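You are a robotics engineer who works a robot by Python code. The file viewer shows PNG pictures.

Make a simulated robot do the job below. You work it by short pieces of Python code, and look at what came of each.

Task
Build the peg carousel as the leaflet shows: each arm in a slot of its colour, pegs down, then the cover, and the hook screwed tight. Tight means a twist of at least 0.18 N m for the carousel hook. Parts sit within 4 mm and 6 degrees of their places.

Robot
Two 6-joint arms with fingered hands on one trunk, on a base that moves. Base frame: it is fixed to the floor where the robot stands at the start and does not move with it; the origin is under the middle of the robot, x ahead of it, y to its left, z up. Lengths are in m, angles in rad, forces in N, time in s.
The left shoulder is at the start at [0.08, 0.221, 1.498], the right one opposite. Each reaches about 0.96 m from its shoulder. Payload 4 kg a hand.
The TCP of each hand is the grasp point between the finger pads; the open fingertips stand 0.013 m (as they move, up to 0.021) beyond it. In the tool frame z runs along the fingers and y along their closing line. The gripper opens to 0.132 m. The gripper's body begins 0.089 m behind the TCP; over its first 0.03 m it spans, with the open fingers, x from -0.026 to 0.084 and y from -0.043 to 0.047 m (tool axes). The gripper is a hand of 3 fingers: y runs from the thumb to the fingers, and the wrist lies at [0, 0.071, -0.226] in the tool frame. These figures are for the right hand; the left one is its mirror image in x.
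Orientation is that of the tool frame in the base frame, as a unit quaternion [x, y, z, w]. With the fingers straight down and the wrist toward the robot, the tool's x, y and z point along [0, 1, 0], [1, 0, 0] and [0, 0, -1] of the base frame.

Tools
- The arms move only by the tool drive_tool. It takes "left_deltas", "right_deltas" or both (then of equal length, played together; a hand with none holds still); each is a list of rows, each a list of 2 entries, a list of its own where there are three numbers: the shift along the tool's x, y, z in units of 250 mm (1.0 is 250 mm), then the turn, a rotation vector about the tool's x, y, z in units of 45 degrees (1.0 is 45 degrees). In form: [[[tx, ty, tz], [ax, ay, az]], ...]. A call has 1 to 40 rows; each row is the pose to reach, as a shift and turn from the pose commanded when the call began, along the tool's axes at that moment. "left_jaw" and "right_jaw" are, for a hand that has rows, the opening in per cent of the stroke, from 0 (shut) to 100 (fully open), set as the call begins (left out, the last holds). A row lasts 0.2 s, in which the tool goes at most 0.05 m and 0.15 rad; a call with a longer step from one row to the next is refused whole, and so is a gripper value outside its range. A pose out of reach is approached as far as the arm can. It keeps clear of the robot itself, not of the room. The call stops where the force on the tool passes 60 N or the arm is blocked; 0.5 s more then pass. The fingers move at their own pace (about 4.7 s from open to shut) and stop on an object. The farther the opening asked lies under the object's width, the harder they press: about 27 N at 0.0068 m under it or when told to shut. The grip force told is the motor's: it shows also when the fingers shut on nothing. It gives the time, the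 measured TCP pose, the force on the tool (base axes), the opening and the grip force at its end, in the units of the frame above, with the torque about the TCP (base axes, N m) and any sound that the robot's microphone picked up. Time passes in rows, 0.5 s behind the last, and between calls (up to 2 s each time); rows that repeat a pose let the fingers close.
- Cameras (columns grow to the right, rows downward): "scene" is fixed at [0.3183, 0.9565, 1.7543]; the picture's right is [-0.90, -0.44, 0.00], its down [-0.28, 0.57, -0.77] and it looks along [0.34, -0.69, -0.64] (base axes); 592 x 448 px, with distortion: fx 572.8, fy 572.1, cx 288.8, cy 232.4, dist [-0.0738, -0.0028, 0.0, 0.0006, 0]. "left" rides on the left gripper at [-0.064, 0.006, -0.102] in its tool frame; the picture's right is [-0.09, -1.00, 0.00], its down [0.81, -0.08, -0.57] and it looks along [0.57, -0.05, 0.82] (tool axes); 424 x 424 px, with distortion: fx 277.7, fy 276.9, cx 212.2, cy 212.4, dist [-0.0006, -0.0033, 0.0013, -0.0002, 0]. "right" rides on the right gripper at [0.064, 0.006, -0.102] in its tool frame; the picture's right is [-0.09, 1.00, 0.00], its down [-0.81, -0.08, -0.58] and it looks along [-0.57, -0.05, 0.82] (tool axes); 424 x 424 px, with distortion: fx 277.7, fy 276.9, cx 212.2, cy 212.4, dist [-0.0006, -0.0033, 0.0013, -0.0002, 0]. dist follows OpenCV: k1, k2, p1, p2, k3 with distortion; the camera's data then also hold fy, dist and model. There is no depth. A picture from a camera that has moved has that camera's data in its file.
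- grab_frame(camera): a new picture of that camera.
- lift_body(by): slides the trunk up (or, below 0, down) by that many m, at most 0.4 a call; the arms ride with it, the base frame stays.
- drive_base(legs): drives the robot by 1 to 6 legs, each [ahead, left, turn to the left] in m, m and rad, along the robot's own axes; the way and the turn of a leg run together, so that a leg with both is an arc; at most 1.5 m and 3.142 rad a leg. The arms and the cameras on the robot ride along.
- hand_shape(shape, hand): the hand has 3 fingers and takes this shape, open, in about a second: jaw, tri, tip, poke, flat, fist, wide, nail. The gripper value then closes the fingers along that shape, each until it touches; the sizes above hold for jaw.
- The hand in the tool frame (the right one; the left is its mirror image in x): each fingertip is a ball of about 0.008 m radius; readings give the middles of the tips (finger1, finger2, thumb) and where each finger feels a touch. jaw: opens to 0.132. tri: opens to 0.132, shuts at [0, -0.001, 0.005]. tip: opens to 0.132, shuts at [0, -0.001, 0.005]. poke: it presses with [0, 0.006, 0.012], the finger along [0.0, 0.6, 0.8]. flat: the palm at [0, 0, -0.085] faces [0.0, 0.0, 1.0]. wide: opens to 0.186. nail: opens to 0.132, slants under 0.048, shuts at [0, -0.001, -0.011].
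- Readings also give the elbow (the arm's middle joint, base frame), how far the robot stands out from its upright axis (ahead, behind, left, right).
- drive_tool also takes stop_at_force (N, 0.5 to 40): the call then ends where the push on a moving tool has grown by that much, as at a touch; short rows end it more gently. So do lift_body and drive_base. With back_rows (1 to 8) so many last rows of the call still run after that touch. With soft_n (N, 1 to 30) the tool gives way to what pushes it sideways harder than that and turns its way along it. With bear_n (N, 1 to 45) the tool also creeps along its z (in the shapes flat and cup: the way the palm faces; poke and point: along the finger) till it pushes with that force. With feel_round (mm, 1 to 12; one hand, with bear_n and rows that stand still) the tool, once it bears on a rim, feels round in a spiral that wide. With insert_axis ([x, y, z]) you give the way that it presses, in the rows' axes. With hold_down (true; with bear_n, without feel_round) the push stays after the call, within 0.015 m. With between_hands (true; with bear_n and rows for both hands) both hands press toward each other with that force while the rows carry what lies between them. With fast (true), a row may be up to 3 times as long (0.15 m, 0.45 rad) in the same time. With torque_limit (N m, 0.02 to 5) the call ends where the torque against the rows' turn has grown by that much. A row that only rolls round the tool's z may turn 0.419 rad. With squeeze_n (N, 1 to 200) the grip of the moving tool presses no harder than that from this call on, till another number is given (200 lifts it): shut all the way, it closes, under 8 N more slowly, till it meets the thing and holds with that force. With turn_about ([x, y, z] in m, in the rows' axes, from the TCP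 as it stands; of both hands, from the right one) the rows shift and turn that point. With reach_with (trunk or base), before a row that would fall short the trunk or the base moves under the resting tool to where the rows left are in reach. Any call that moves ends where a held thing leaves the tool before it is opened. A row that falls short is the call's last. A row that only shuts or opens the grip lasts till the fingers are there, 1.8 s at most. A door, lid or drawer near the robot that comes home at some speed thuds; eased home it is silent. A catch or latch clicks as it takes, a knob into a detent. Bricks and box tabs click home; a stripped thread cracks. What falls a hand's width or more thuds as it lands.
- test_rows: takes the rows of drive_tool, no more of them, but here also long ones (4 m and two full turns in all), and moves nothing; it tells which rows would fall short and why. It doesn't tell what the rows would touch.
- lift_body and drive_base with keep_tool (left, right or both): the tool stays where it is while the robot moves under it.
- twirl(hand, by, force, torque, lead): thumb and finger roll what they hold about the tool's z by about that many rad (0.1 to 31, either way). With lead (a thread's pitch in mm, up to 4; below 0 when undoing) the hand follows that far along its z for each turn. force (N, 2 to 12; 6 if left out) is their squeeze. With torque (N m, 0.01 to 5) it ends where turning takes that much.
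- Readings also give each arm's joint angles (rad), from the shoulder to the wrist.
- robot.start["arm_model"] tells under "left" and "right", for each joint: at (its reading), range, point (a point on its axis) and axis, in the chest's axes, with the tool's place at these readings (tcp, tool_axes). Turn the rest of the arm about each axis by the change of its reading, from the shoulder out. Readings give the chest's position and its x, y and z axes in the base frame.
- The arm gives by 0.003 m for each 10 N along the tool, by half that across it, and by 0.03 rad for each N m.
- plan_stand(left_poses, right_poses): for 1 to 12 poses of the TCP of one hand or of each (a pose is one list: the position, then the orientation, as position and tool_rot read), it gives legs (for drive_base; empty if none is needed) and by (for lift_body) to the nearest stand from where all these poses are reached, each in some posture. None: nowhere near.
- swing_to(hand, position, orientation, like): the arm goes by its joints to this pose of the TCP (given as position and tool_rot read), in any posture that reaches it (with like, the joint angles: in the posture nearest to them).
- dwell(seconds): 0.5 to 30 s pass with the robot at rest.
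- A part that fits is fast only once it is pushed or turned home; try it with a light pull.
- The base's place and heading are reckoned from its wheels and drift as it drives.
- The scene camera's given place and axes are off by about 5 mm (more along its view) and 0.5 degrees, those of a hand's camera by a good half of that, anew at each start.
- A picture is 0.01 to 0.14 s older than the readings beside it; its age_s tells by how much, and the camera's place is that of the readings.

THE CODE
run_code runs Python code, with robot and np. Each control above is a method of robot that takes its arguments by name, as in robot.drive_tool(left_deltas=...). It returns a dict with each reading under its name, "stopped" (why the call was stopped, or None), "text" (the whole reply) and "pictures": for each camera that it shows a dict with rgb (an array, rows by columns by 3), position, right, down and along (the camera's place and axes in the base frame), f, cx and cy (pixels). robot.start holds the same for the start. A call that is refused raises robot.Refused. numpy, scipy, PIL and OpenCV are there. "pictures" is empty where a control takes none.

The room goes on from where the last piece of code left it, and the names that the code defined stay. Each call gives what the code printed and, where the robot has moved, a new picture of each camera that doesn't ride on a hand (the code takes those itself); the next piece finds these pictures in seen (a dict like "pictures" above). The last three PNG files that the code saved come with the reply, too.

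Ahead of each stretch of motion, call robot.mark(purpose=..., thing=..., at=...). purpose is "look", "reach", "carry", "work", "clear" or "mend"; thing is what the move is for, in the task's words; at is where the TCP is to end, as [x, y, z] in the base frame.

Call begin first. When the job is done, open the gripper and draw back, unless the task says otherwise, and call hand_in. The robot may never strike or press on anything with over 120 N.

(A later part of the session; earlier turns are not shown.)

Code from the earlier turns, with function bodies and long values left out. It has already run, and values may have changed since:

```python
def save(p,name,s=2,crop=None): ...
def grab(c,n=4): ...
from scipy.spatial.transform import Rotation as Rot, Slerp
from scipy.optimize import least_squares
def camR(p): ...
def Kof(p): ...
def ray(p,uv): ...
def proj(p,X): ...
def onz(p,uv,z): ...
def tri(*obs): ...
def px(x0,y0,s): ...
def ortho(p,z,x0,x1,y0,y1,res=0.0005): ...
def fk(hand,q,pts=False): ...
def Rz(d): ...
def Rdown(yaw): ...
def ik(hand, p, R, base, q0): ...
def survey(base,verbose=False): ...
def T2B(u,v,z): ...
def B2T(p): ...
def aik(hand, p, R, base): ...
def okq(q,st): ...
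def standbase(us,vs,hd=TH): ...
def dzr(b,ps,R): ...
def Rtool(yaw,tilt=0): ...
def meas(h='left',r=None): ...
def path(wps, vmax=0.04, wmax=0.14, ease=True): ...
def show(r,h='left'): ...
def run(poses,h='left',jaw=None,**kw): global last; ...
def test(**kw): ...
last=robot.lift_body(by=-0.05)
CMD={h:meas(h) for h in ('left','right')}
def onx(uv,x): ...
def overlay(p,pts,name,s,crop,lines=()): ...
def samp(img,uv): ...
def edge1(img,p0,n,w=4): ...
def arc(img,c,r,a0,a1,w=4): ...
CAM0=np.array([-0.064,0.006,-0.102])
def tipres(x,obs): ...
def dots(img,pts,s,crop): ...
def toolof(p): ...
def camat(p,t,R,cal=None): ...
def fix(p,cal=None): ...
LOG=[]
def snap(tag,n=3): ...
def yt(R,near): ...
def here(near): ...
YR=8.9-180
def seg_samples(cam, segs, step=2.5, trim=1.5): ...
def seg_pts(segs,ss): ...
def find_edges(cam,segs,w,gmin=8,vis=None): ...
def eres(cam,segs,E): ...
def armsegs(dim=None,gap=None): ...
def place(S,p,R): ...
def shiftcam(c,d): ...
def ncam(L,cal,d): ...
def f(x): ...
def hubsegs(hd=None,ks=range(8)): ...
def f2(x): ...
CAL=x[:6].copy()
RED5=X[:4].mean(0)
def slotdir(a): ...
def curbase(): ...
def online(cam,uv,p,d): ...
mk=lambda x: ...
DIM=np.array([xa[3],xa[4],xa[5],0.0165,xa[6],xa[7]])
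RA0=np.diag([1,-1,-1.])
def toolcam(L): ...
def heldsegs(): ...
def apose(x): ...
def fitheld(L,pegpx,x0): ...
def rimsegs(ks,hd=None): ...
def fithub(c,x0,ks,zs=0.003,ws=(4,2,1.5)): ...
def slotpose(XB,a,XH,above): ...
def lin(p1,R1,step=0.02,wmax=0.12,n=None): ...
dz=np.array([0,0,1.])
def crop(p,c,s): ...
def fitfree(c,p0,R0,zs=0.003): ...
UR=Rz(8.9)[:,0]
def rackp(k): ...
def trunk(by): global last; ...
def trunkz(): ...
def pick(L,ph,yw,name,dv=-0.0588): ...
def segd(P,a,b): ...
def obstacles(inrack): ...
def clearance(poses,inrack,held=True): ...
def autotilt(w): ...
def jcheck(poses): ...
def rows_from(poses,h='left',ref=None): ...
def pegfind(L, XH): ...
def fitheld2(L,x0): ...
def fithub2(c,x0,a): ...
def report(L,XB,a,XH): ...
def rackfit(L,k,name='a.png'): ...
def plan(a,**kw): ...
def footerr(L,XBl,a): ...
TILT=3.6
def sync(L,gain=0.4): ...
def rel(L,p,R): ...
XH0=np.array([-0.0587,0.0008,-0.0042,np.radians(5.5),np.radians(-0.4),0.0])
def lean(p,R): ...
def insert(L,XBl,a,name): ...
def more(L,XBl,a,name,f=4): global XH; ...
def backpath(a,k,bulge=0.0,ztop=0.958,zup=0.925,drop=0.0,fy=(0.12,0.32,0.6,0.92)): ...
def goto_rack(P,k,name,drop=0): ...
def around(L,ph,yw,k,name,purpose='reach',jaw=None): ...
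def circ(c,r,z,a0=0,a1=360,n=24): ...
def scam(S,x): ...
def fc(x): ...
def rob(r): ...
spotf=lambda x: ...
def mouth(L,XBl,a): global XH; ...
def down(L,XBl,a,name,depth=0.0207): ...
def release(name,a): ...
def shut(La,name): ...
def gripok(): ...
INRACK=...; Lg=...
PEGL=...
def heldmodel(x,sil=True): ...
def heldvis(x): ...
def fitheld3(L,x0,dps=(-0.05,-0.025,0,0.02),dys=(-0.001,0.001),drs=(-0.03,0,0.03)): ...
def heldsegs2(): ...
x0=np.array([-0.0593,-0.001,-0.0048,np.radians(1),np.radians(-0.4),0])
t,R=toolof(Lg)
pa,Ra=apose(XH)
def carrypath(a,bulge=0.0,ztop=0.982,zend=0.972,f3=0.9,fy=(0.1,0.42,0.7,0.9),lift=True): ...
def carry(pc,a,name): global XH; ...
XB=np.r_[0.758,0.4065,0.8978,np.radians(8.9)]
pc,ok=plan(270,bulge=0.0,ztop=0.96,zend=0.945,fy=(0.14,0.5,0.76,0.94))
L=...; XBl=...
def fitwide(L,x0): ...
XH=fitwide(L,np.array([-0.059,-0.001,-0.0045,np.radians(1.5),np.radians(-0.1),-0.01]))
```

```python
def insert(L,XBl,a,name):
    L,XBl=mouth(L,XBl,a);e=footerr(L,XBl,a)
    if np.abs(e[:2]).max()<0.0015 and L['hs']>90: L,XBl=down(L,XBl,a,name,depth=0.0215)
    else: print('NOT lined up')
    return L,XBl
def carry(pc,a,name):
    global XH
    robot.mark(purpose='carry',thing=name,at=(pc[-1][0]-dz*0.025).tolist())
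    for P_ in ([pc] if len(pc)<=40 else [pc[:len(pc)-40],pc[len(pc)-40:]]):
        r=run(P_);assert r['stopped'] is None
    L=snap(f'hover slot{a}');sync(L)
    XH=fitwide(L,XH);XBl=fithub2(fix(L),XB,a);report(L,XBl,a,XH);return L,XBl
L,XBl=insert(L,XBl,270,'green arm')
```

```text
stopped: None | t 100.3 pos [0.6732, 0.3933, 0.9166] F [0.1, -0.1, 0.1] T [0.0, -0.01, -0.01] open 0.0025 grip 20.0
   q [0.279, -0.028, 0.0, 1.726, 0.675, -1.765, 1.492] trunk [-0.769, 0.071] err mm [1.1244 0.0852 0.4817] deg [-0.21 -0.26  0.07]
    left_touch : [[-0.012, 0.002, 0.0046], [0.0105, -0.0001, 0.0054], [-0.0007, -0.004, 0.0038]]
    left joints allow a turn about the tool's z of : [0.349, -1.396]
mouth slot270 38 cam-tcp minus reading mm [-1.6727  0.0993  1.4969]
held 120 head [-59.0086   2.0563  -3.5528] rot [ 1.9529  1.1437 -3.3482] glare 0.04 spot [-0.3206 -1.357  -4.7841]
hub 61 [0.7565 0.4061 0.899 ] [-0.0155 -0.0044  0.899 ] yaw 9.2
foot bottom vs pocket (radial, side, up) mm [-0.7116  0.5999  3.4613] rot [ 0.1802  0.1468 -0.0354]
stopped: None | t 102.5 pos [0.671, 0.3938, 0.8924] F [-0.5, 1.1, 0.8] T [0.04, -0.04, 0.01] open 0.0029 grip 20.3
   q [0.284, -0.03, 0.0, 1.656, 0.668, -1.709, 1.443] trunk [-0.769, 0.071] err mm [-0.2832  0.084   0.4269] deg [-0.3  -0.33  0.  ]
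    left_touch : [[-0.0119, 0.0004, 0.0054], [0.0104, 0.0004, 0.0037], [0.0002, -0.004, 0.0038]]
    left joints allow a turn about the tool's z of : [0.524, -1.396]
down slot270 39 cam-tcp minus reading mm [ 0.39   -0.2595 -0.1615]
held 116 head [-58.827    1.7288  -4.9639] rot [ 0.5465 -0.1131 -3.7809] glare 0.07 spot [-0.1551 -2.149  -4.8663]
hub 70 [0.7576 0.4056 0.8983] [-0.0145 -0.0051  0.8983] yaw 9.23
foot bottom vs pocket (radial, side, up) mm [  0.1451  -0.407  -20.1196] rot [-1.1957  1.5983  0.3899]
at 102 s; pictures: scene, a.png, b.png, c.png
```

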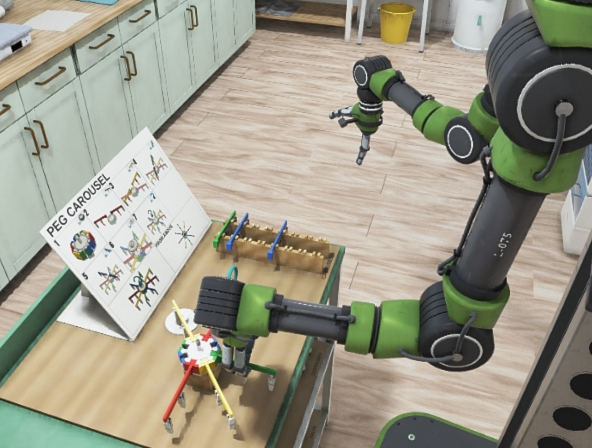

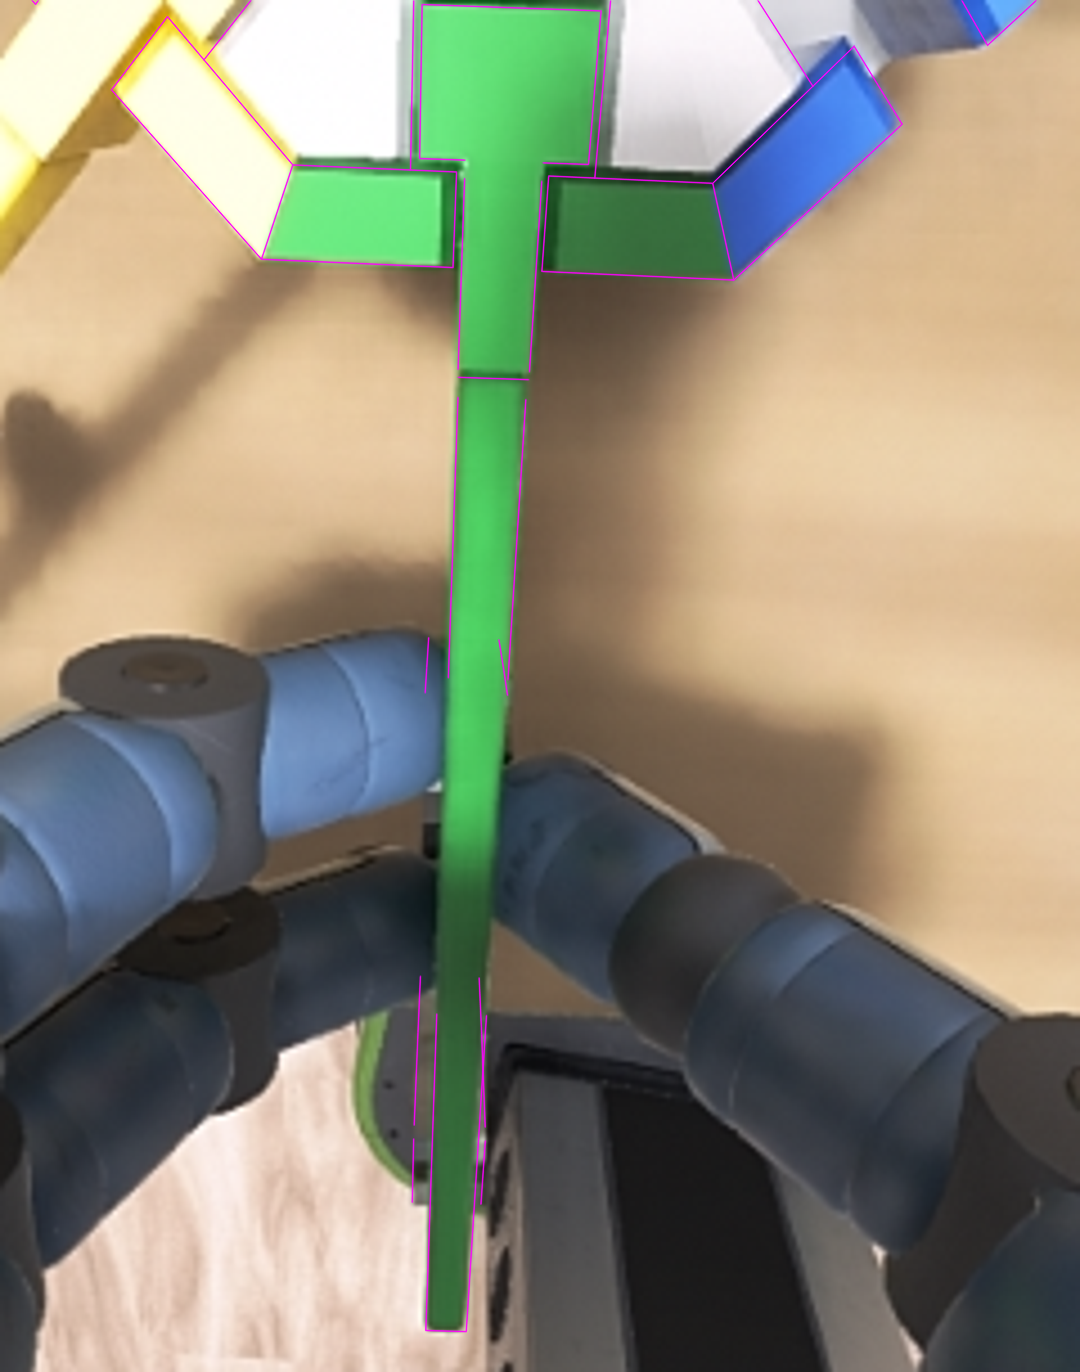

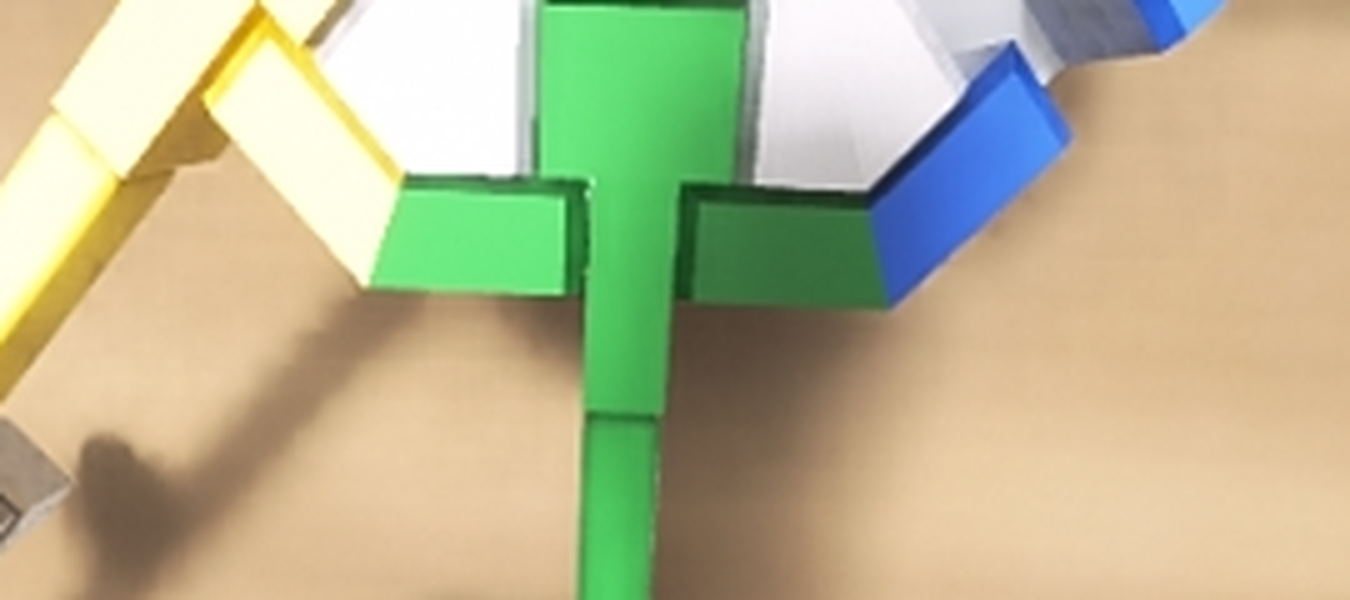

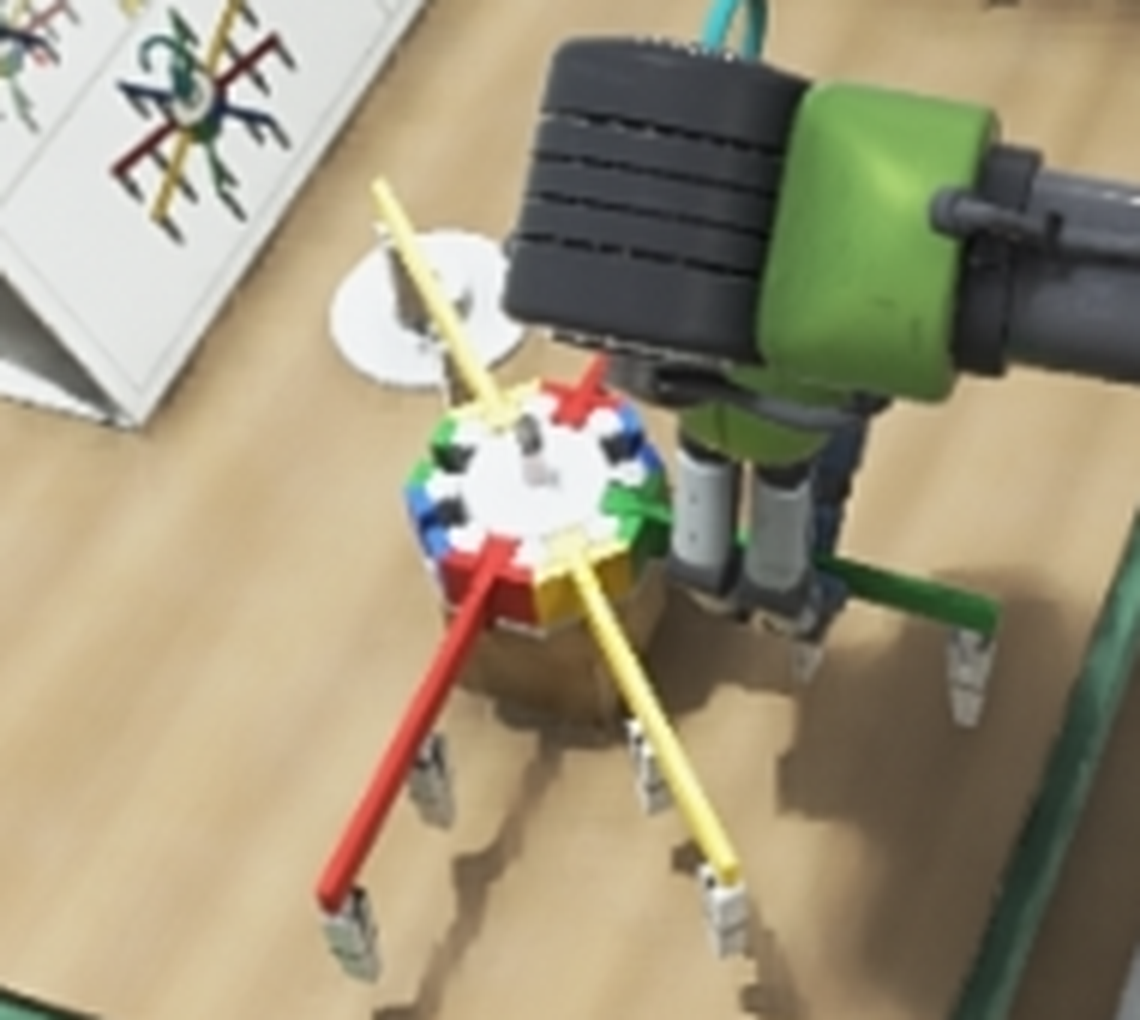

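```python
def backpath(a,k,bulge=0.0,ztop=0.958,zup=0.925,drop=0.0,fy=(0.12,0.32,0.6,0.92),zs=(0.1,0.8)):
    g=RED5+UR*0.034*(k-5)+Rz(8.9)@np.array([0,-0.0592,0.019+drop]);h=here(YR+a);h3=np.array(h[:3])
    def mid(f,fy,z,b): p=h3+(g-h3)*f+UR*b;return autotilt([p[0],p[1],z,h[3]+(YR-h[3])*fy,h[4]+(TILT-h[4])*f])
    W=[h,mid(0,0,zup,0),mid(0.12,fy[0],ztop-0.004,0.5*bulge),mid(0.3,fy[1],ztop,bulge),mid(0.55,fy[2],ztop+max(0,g[2]-ztop)*zs[0],bulge),mid(0.9,fy[3],max(0.93,ztop+(g[2]-ztop)*zs[1]),0.1*bulge),[*g,YR,TILT]]
    W[4][4]=max(W[4][4],0.35*W[3][4])
    print('tilts',[round(float(w[4]),1) for w in W])
    P=path(W,vmax=0.045,wmax=0.147);jcheck(P);tt=test(left_deltas=rows_from(P[:40]));print(clearance(P[1:-2],INRACK,False),tt)
    return P,tt.strip()=='every row is in reach'
def shut(La,name):
    p,R=CMD['left'];p=p+R@np.array([0,np.clip(0.6*(La['spot'][1]-0.0003),-0.001,0.001),max(0,La['spot'][2]+0.0028)])
    run([(p,R)]*3,jaw=0,squeeze_n=20);print(last['left_fingertips'])
    x0=XH0.copy();x0[0]=-0.0588+La['spot'][0];x0[1]=La['spot'][1];x0[2]=min(La['spot'][2],-0.0025)-0.001;x0[3]=np.radians(3.6)
    Lg=snap('grip '+name);sync(Lg);XH=fitheld3(Lg,x0,dps=(-0.01,0.01));t,R=toolof(Lg);pa,Ra=apose(XH)
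    overlay(fix(Lg),[],'b.png',3.6,(100,0,360,305),place(heldsegs2(),t+R@pa,R@Ra));return Lg,XH
XB=np.r_[0.7576,0.4063,0.898,np.radians(9.1)]
Lr=release('green arm',270)
pb,ok=backpath(270,7,zup=0.922,ztop=0.94,drop=0.13)
if ok:
    La,ph,yw=goto_rack(pb,7,'green arm',drop=0.13)
    save(La['S'],'c.png',6,(110,270,300,440))
    if La['spot'][2]<-0.0022 and abs(La['spot'][1])<0.002:
        Lg,XH=shut(La,'green arm');INRACK=[3,6];print(gripok())
        pc,ok=plan(90,bulge=0.0,ztop=0.978,zend=0.95,fy=(0.1,0.45,0.75,0.93))
```

```text
stopped: None | t 103.8 pos [0.6708, 0.3938, 0.8919] F [0.9, -0.1, -0.8] T [0.03, -0.01, -0.01] open 0.012 grip 0.0
   q [0.284, -0.028, 0.0, 1.655, 0.668, -1.71, 1.445] trunk [-0.769, 0.071] err mm [-0.3079  0.1023 -1.0715] deg [-0.19 -0.16 -0.  ]
    left joints allow a turn about the tool's z of : [0.524, -1.396]
released slot270 40 cam-tcp minus reading mm [-0.0003  0.6152 -0.8706]
tilts [1.8, 1.8, 15.0, 28.8, 14.8, 3.4, 3.6]
rows 35 q5 min -2.027 q6 -2.36 1.5 stretch left 0.0196
{'stud': 0.048, 'arm0': 0.026, 'arm180': 0.071, 'arm225': 0.042, 'arm45': 0.07, 'arm270': 0.021, 'rack3': 0.102, 'rack6': 0.086, 'rack7': 0.096, 'hook': 0.041} left hand would fall short: row 17, 18, 19 (row 17: joint 5 at its end (1 is at the shoulder); short by 0.008 m and 0.105 rad; another posture of the arm reaches the last pose; with reach_with the robot looks for a place from which the rows are in reach)
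at 104 s; pictures: scene
```

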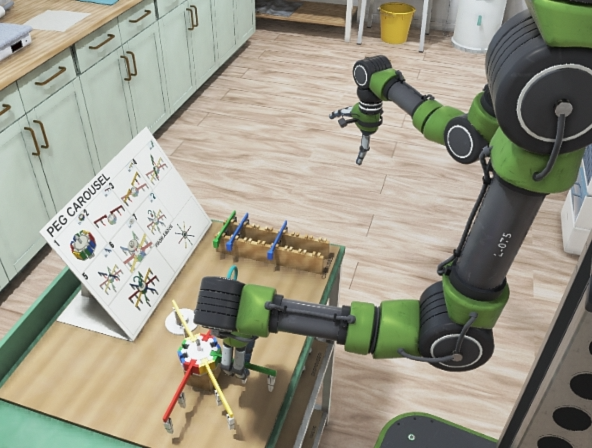

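```python
pb,ok=backpath(270,7,zup=0.922,ztop=0.94,drop=0.13,fy=(0.12,0.32,0.53,0.92))
if ok:
    La,ph,yw=goto_rack(pb,7,'green arm',drop=0.13)
    save(La['S'],'c.png',6,(110,270,300,440))
    if La['spot'][2]<-0.0022 and abs(La['spot'][1])<0.002:
        Lg,XH=shut(La,'green arm');INRACK=[3,6];print(gripok())
        pc,ok=plan(90,bulge=0.0,ztop=0.978,zend=0.95,fy=(0.1,0.45,0.75,0.93))
```

```text
tilts [1.8, 1.8, 15.0, 28.8, 23.8, 3.4, 3.6]
rows 35 q5 min -1.973 q6 -2.36 1.5 stretch left 0.0196
{'stud': 0.048, 'arm0': 0.026, 'arm180': 0.071, 'arm225': 0.042, 'arm45': 0.07, 'arm270': 0.021, 'rack3': 0.101, 'rack6': 0.087, 'rack7': 0.095, 'hook': 0.039} every row is in reach
stopped: None | t 112.1 pos [0.9234, 0.0414, 1.0266] F [-0.5, -0.5, 0.0] T [-0.02, 0.03, -0.03] open 0.0122 grip 0.1
   q [-0.52, 0.845, 0.0, 0.731, -0.431, -1.094, -2.365] trunk [-0.769, 0.071] err mm [-0.8367  0.9165 -0.0315] deg [ 0.25  0.32 -0.06]
    left joints allow a turn about the tool's z of : [0.524, -0.349]
stopped: None | t 114.3 pos [0.9243, 0.0409, 0.8973] F [0.2, 0.0, -0.1] T [0.0, -0.05, -0.01] open 0.0122 grip 0.0
   q [-0.522, 0.845, 0.0, 0.73, -0.433, -1.094, -2.363] trunk [-0.639, 0.201] err mm [0.0317 0.2083 0.3342] deg [ 0.18  0.23 -0.06]
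hover green arm 41 cam-tcp minus reading mm [-0.9495 -1.4395 -0.3251]
rack fit 193 off mm [ 0.2116 -0.9197 -0.0447] yaw 8.94 grip spot in tool [-0.2758 -2.5735 19.2611]
stopped: None | t 115.4 pos [0.9247, 0.0414, 0.8752] F [-0.2, -0.2, 0.2] T [0.01, -0.02, 0.02] open 0.0123 grip 0.1
   q [-0.518, 0.859, 0.0, 0.639, -0.445, -1.018, -2.327] trunk [-0.639, 0.201] err mm [0.399  0.7326 1.4006] deg [-0.13  0.05 -0.09]
    left_touch : [[-0.0118, 0.0317, -0.001], None, None]
    left joints allow a turn about the tool's z of : [0.524, -0.175]
around green arm 42 cam-tcp minus reading mm [-1.2787 -0.5049 -0.8444]
rack fit 225 off mm [-0.1764 -0.2128 -0.4234] yaw 8.87 grip spot in tool [ 0.3557 -0.3501 -2.8805]
stopped: None | t 116.8 pos [0.9252, 0.0401, 0.8744] F [0.4, 0.0, 1.2] T [0.03, 0.01, 0.01] open 0.0036 grip 19.6
   q [-0.518, 0.864, 0.0, 0.623, -0.449, -1.009, -2.321] trunk [-0.639, 0.201] err mm [ 0.7506 -0.8197  0.3741] deg [-0.04  0.   -0.06]
    left_mean force : [0.4, 0.16, -0.19]
    left_touch : [[-0.0102, 0.0027, 0.0037], [0.0124, 0.0037, 0.0036], [0.0004, -0.0022, 0.0043]]
    right_mean force : [-0.13, 0.03, 0.23]
    left joints allow a turn about the tool's z of : [0.524, -0.175]
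[[-0.0121, 0.0083, 0.0056], [0.0125, 0.0075, 0.0044], [0.0, -0.0082, 0.0038]]
grip green arm 43 cam-tcp minus reading mm [-1.7391  1.2711 -1.2973]
held 143 head [-58.5214   0.0654  -2.549 ] rot [3.6608 1.1967 0.4308] glare 0.15 spot [ 0.2641  0.5464 -3.7621]
True
tilts [3.7, 3.7, 3.7, 3.7, 3.7, 40.2, 36.7, 3.7] extra 0
rows 24 q5 min -1.986 q6 -2.44 -1.66 stretch left 0.0121
{'stud': 0.025, 'arm0': 0.044, 'arm180': 0.046, 'arm225': 0.06, 'arm45': 0.016, 'arm270': 0.065, 'rack3': 0.115, 'rack6': 0.013, 'hook': 0.064} every row is in reach
at 117 s; pictures: scene, a.png, c.png, b.png
```

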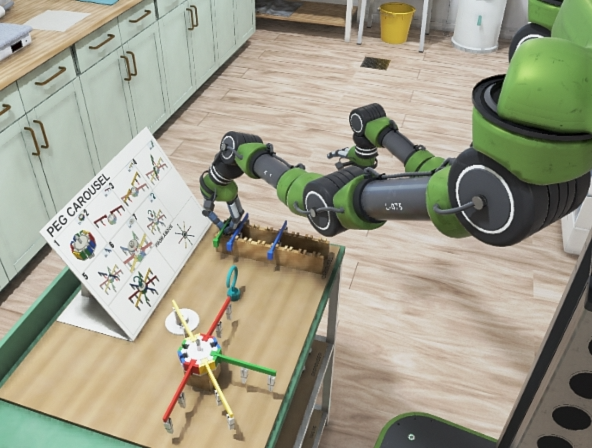

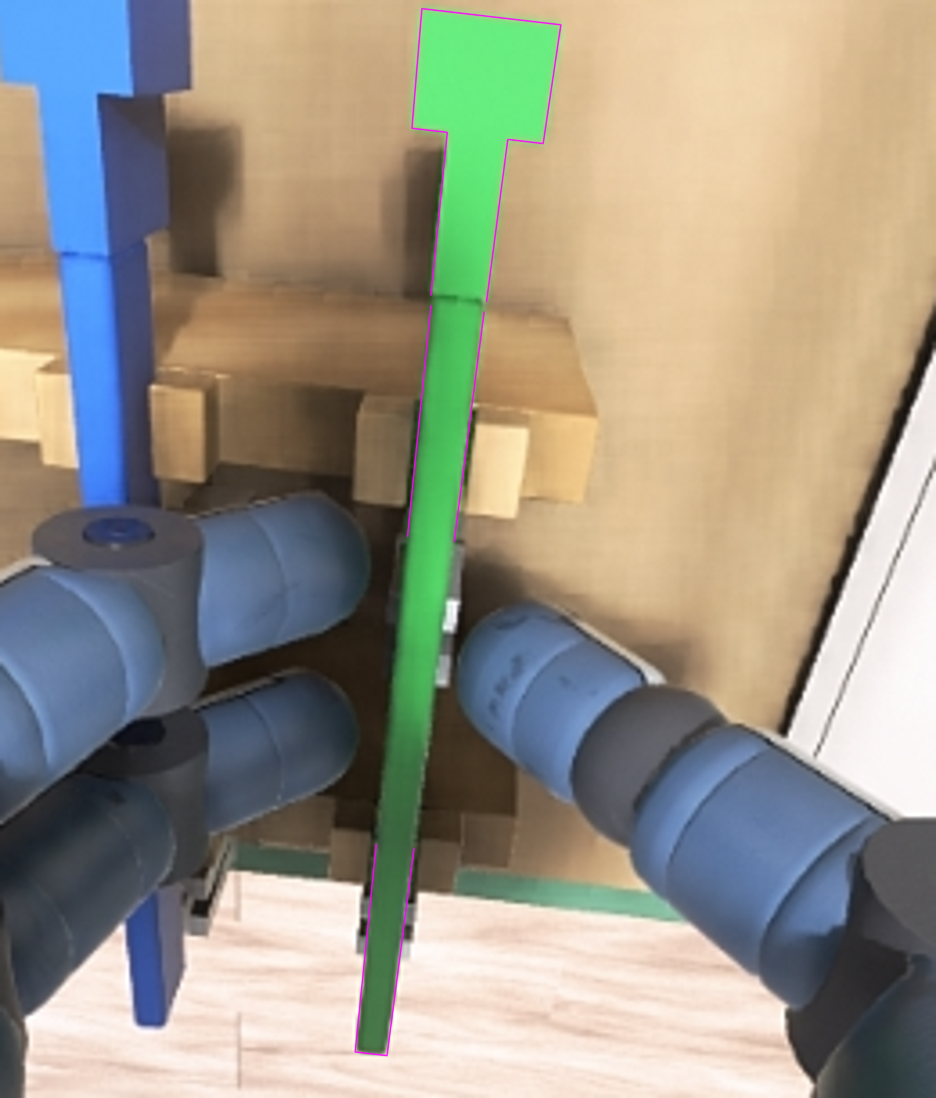

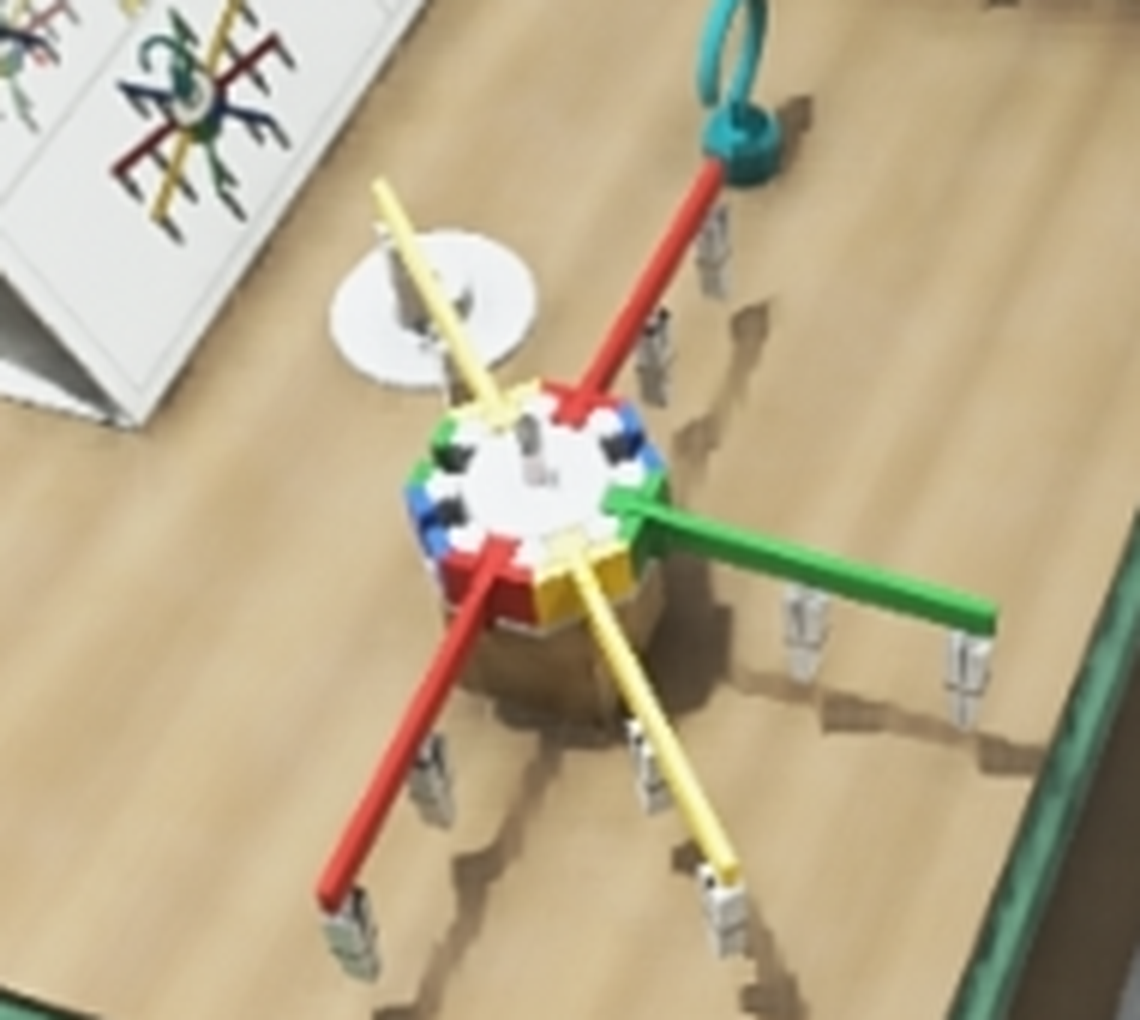

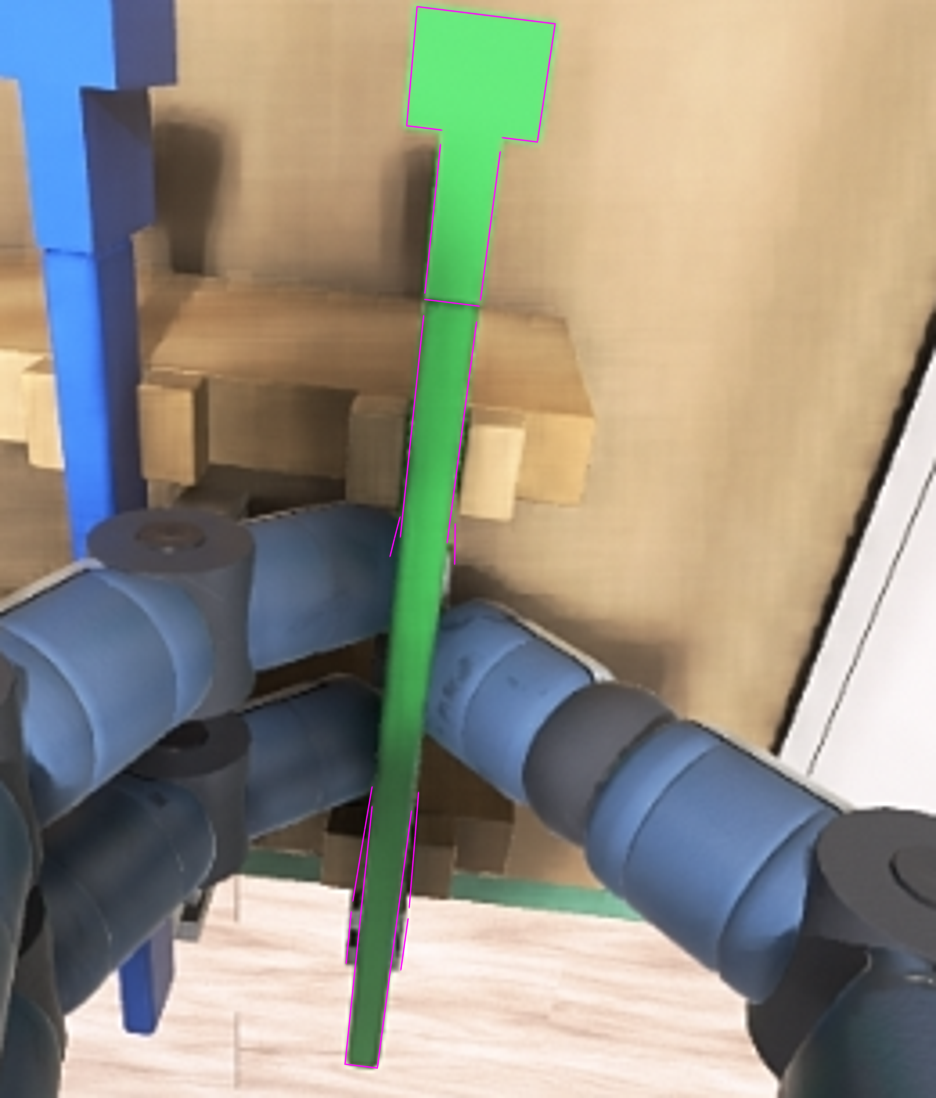

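```python
robot.mark(purpose='carry',thing='green arm',at=slotpose(XB,90,XH,-0.02)[0].tolist())
trunk(0.052);assert last['stopped'] is None
def plan(a,first=True,**kw):
    P=carrypath(a,**kw);p,R=CMD['left']
    if first: P=[(p+dz*0.005,R)]+P
    jcheck(P);tt=test(left_deltas=rows_from(P[:40]));print(clearance(P,INRACK),tt);return P,tt.strip()=='every row is in reach'
pc,ok=plan(90,first=False,bulge=0.0,ztop=0.978,zend=0.95,fy=(0.1,0.45,0.75,0.93))
mt=max(yt(R,0)[1] for p,R in pc)
if ok and mt<10: L,XBl=carry(pc,90,'green arm')
```

```text
stopped: None | t 118.1 pos [0.9242, 0.0409, 0.9245] F [-0.9, -0.9, -0.3] T [0.01, 0.0, 0.03] open 0.0034 grip 19.9
   q [-0.518, 0.864, 0.0, 0.625, -0.449, -1.009, -2.321] trunk [-0.691, 0.149] err mm [-0.0309  0.027  -0.638 ] deg [-0.   -0.04  0.03]
    left_touch : [[-0.0116, 0.0026, 0.0051], [0.0119, 0.0027, 0.0039], [-0.0008, -0.0022, 0.0042]]
tilts [3.7, 3.7, 3.7, 3.7, 3.7, 3.7, 3.7, 3.7] extra 0
rows 15 q5 min -1.888 q6 -2.39 -1.58 stretch left 0.0181
{'stud': 0.025, 'arm0': 0.047, 'arm180': 0.046, 'arm225': 0.06, 'arm45': 0.016, 'arm270': 0.065, 'rack3': 0.128, 'rack6': 0.03, 'hook': 0.064} every row is in reach
stopped: None | t 122.5 pos [0.844, 0.4183, 0.9211] F [-0.1, 0.1, -0.7] T [-0.01, 0.0, 0.01] open 0.0033 grip 20.2
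   q [0.017, 0.489, 0.0, 1.276, -0.648, -1.827, -1.581] trunk [-0.691, 0.149] err mm [ 1.4771 -1.9093 -0.1171] deg [ 0.07  0.02 -0.12]
    left_touch : [[-0.0111, 0.003, 0.004], [0.0116, 0.0031, 0.0043], [-0.0001, -0.0033, 0.0041]]
    left joints allow a turn about the tool's z of : [1.396, -0.349]
hover slot90 44 cam-tcp minus reading mm [-0.7244 -0.7409 -0.0605]
held 82 head [-58.4917  -0.0386  -3.1513] rot [5.0388 0.7576 0.1288] glare 0.14 spot [ 0.303   0.1275 -3.922 ]
held 141 head [-58.4821  -0.4888  -3.2857] rot [2.2718 0.6363 0.7191] glare 0.14 spot [ 0.3097  0.2619 -3.9239]
held 141 head [-58.4787  -0.4906  -3.1658] rot [2.2647 0.6796 0.7306] glare 0.15 spot [ 0.3124  0.2727 -3.8482]
held 141 head [-58.4817  -0.4983  -3.0963] rot [2.2687 0.715  0.7266] glare 0.14 spot [ 0.309   0.2616 -3.815 ]
hub 64 [0.7582 0.4055 0.898 ] [-0.0139 -0.0054  0.898 ] yaw 9.05
foot bottom vs pocket (radial, side, up) mm [-0.206  -1.7695  6.8827] rot [-1.5457  0.4617 -0.2304]
at 123 s; pictures: scene, a.png, b.png, c.png
```

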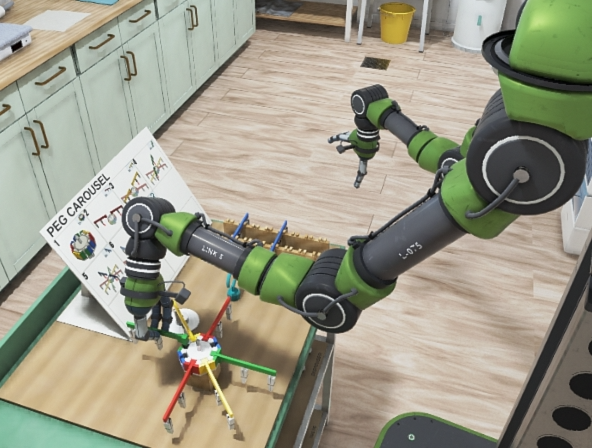

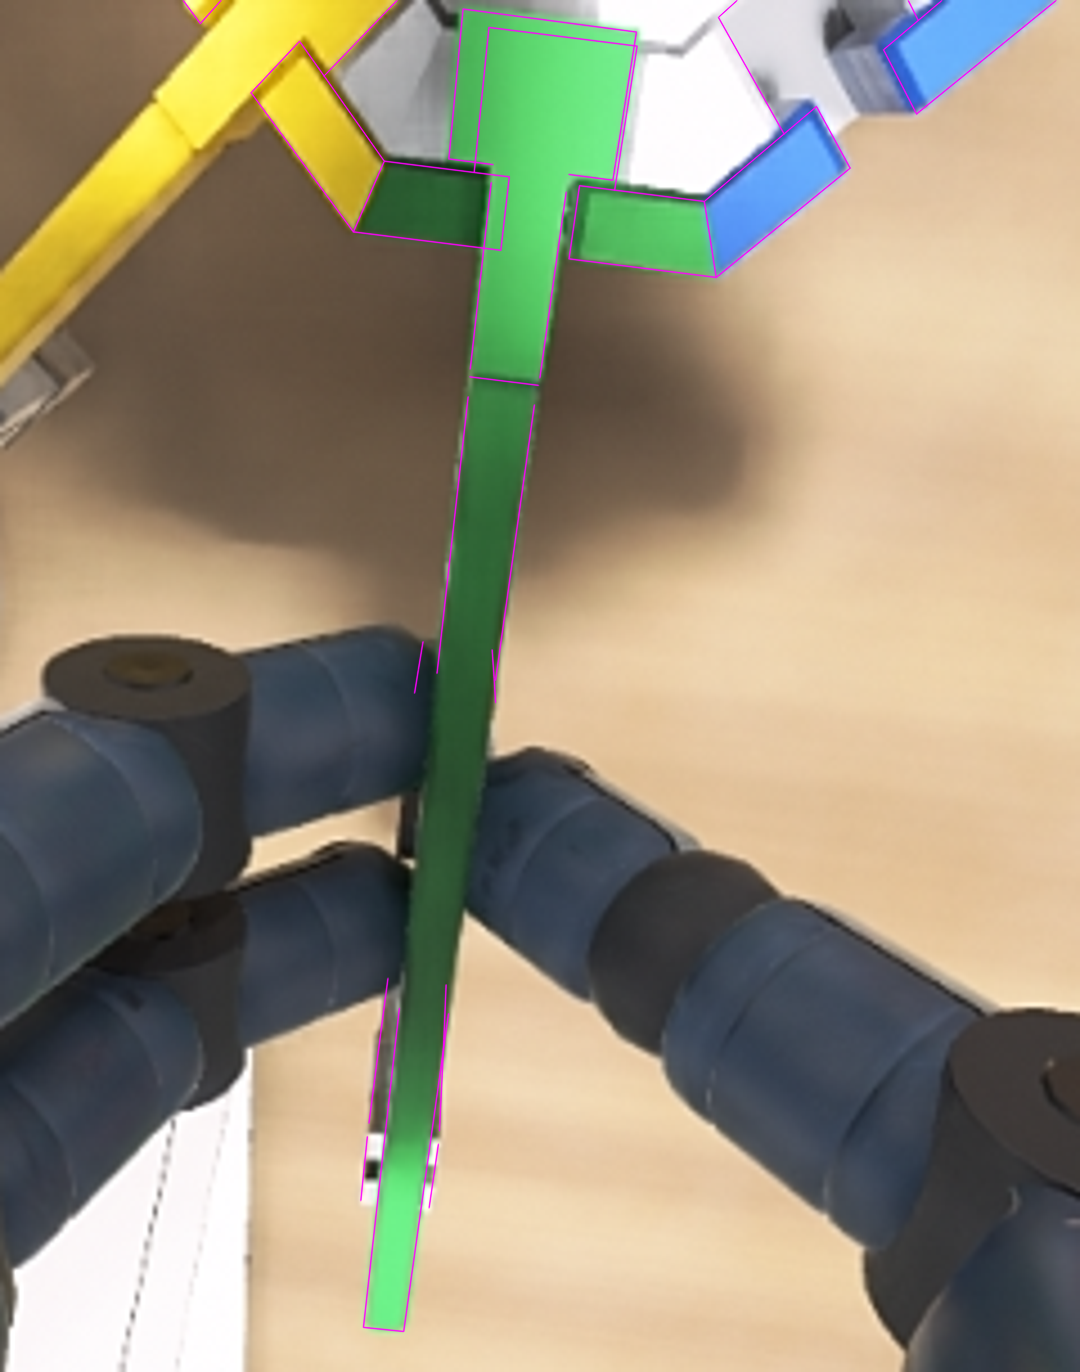

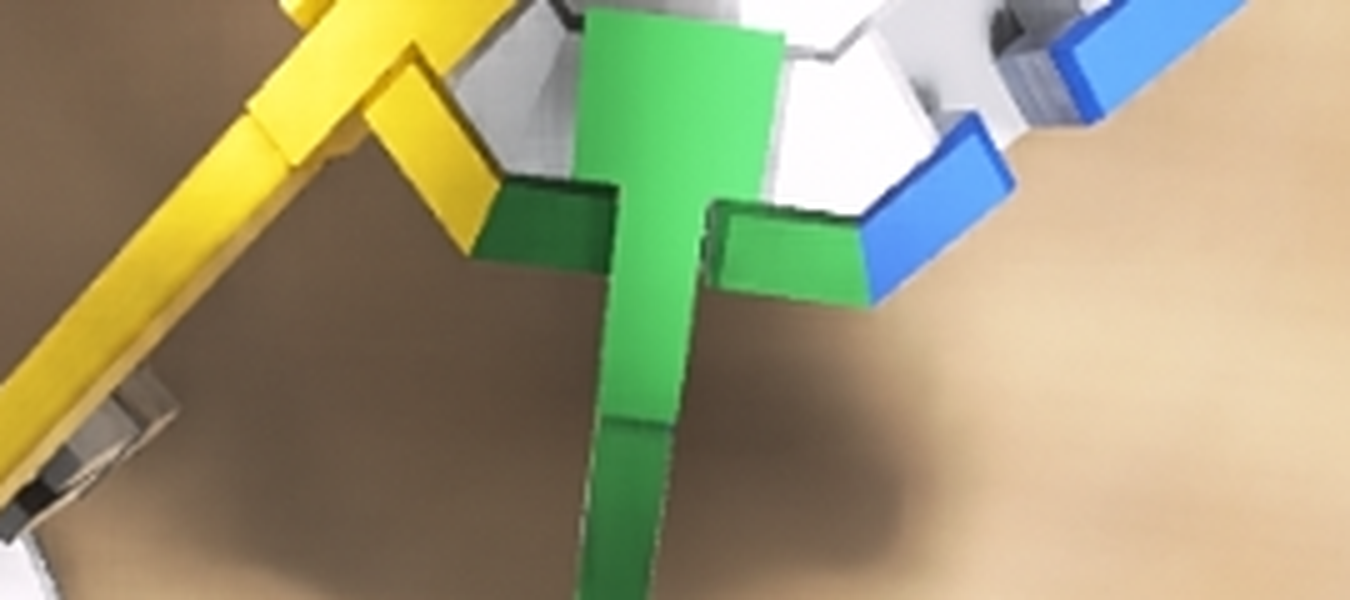

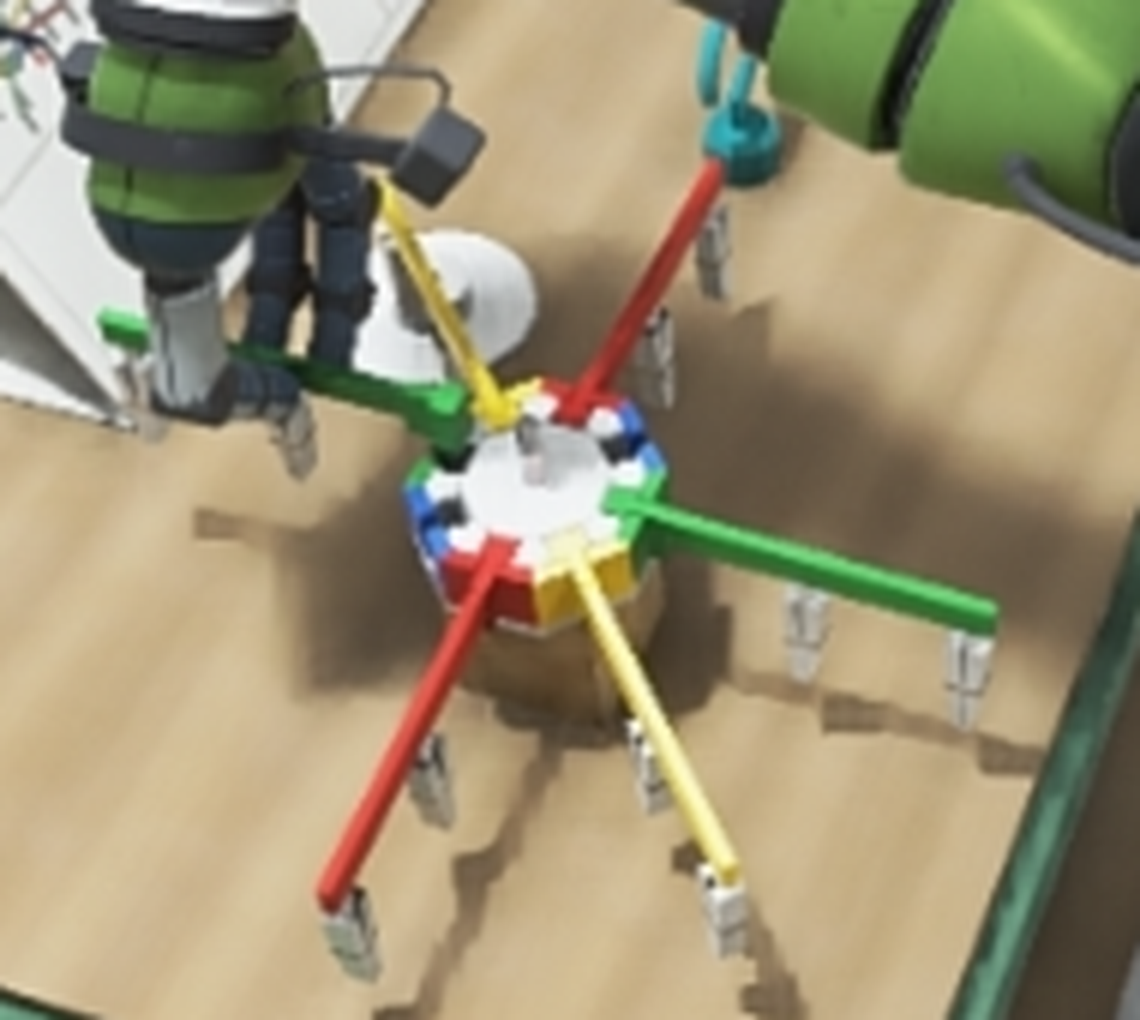

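```python
L,XBl=insert(L,XBl,90,'green arm')
```

```text
stopped: None | t 123.3 pos [0.8438, 0.418, 0.9189] F [-0.5, 0.0, -0.2] T [0.01, -0.02, 0.03] open 0.0033 grip 19.6
   q [0.009, 0.483, 0.0, 1.271, -0.67, -1.817, -1.566] trunk [-0.691, 0.149] err mm [ 0.6859 -1.4837  1.7855] deg [ 0.03 -0.16 -0.13]
    left_touch : [[-0.0109, 0.0028, 0.0046], [0.012, 0.0029, 0.003], [-0.0002, -0.0031, 0.004]]
    left joints allow a turn about the tool's z of : [1.396, -0.349]
mouth slot90 45 cam-tcp minus reading mm [-0.3999  0.9679 -0.8836]
held 141 head [-58.4921  -0.4927  -3.3927] rot [2.2776 0.597  0.7038] glare 0.14 spot [ 0.3003  0.2415 -3.9909]
hub 66 [0.7576 0.4069 0.8977] [-0.0142 -0.0039  0.8977] yaw 9.05
foot bottom vs pocket (radial, side, up) mm [ 0.6364 -1.4705  3.6262] rot [-0.1238 -0.1418 -0.2027]
stopped: None | t 125.3 pos [0.8424, 0.4199, 0.8933] F [1.3, 0.0, 0.3] T [-0.01, 0.04, 0.02] open 0.0033 grip 20.0
   q [0.012, 0.482, 0.0, 1.201, -0.66, -1.765, -1.518] trunk [-0.691, 0.149] err mm [ 0.0301 -0.3612  0.7111] deg [-0.17 -0.1   0.21]
    left_touch : [[-0.0109, 0.0029, 0.0034], [0.0118, 0.0028, 0.0041], [0.0001, -0.0037, 0.0038]]
    left joints allow a turn about the tool's z of : [1.396, -0.524]
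down slot90 46 cam-tcp minus reading mm [ 0.4775  1.0576 -0.1662]
held 152 head [-58.3431  -0.2474  -4.1646] rot [ 2.1807 -0.0531  0.5266] glare 0.13 spot [ 0.4543  0.2918 -4.0999]
hub 79 [0.7578 0.4062 0.8982] [-0.0142 -0.0045  0.8982] yaw 9.23
foot bottom vs pocket (radial, side, up) mm [  0.2457   0.3337 -20.7369] rot [-0.2074  0.6774  0.343 ]
at 125 s; pictures: scene, a.png, b.png, c.png
```

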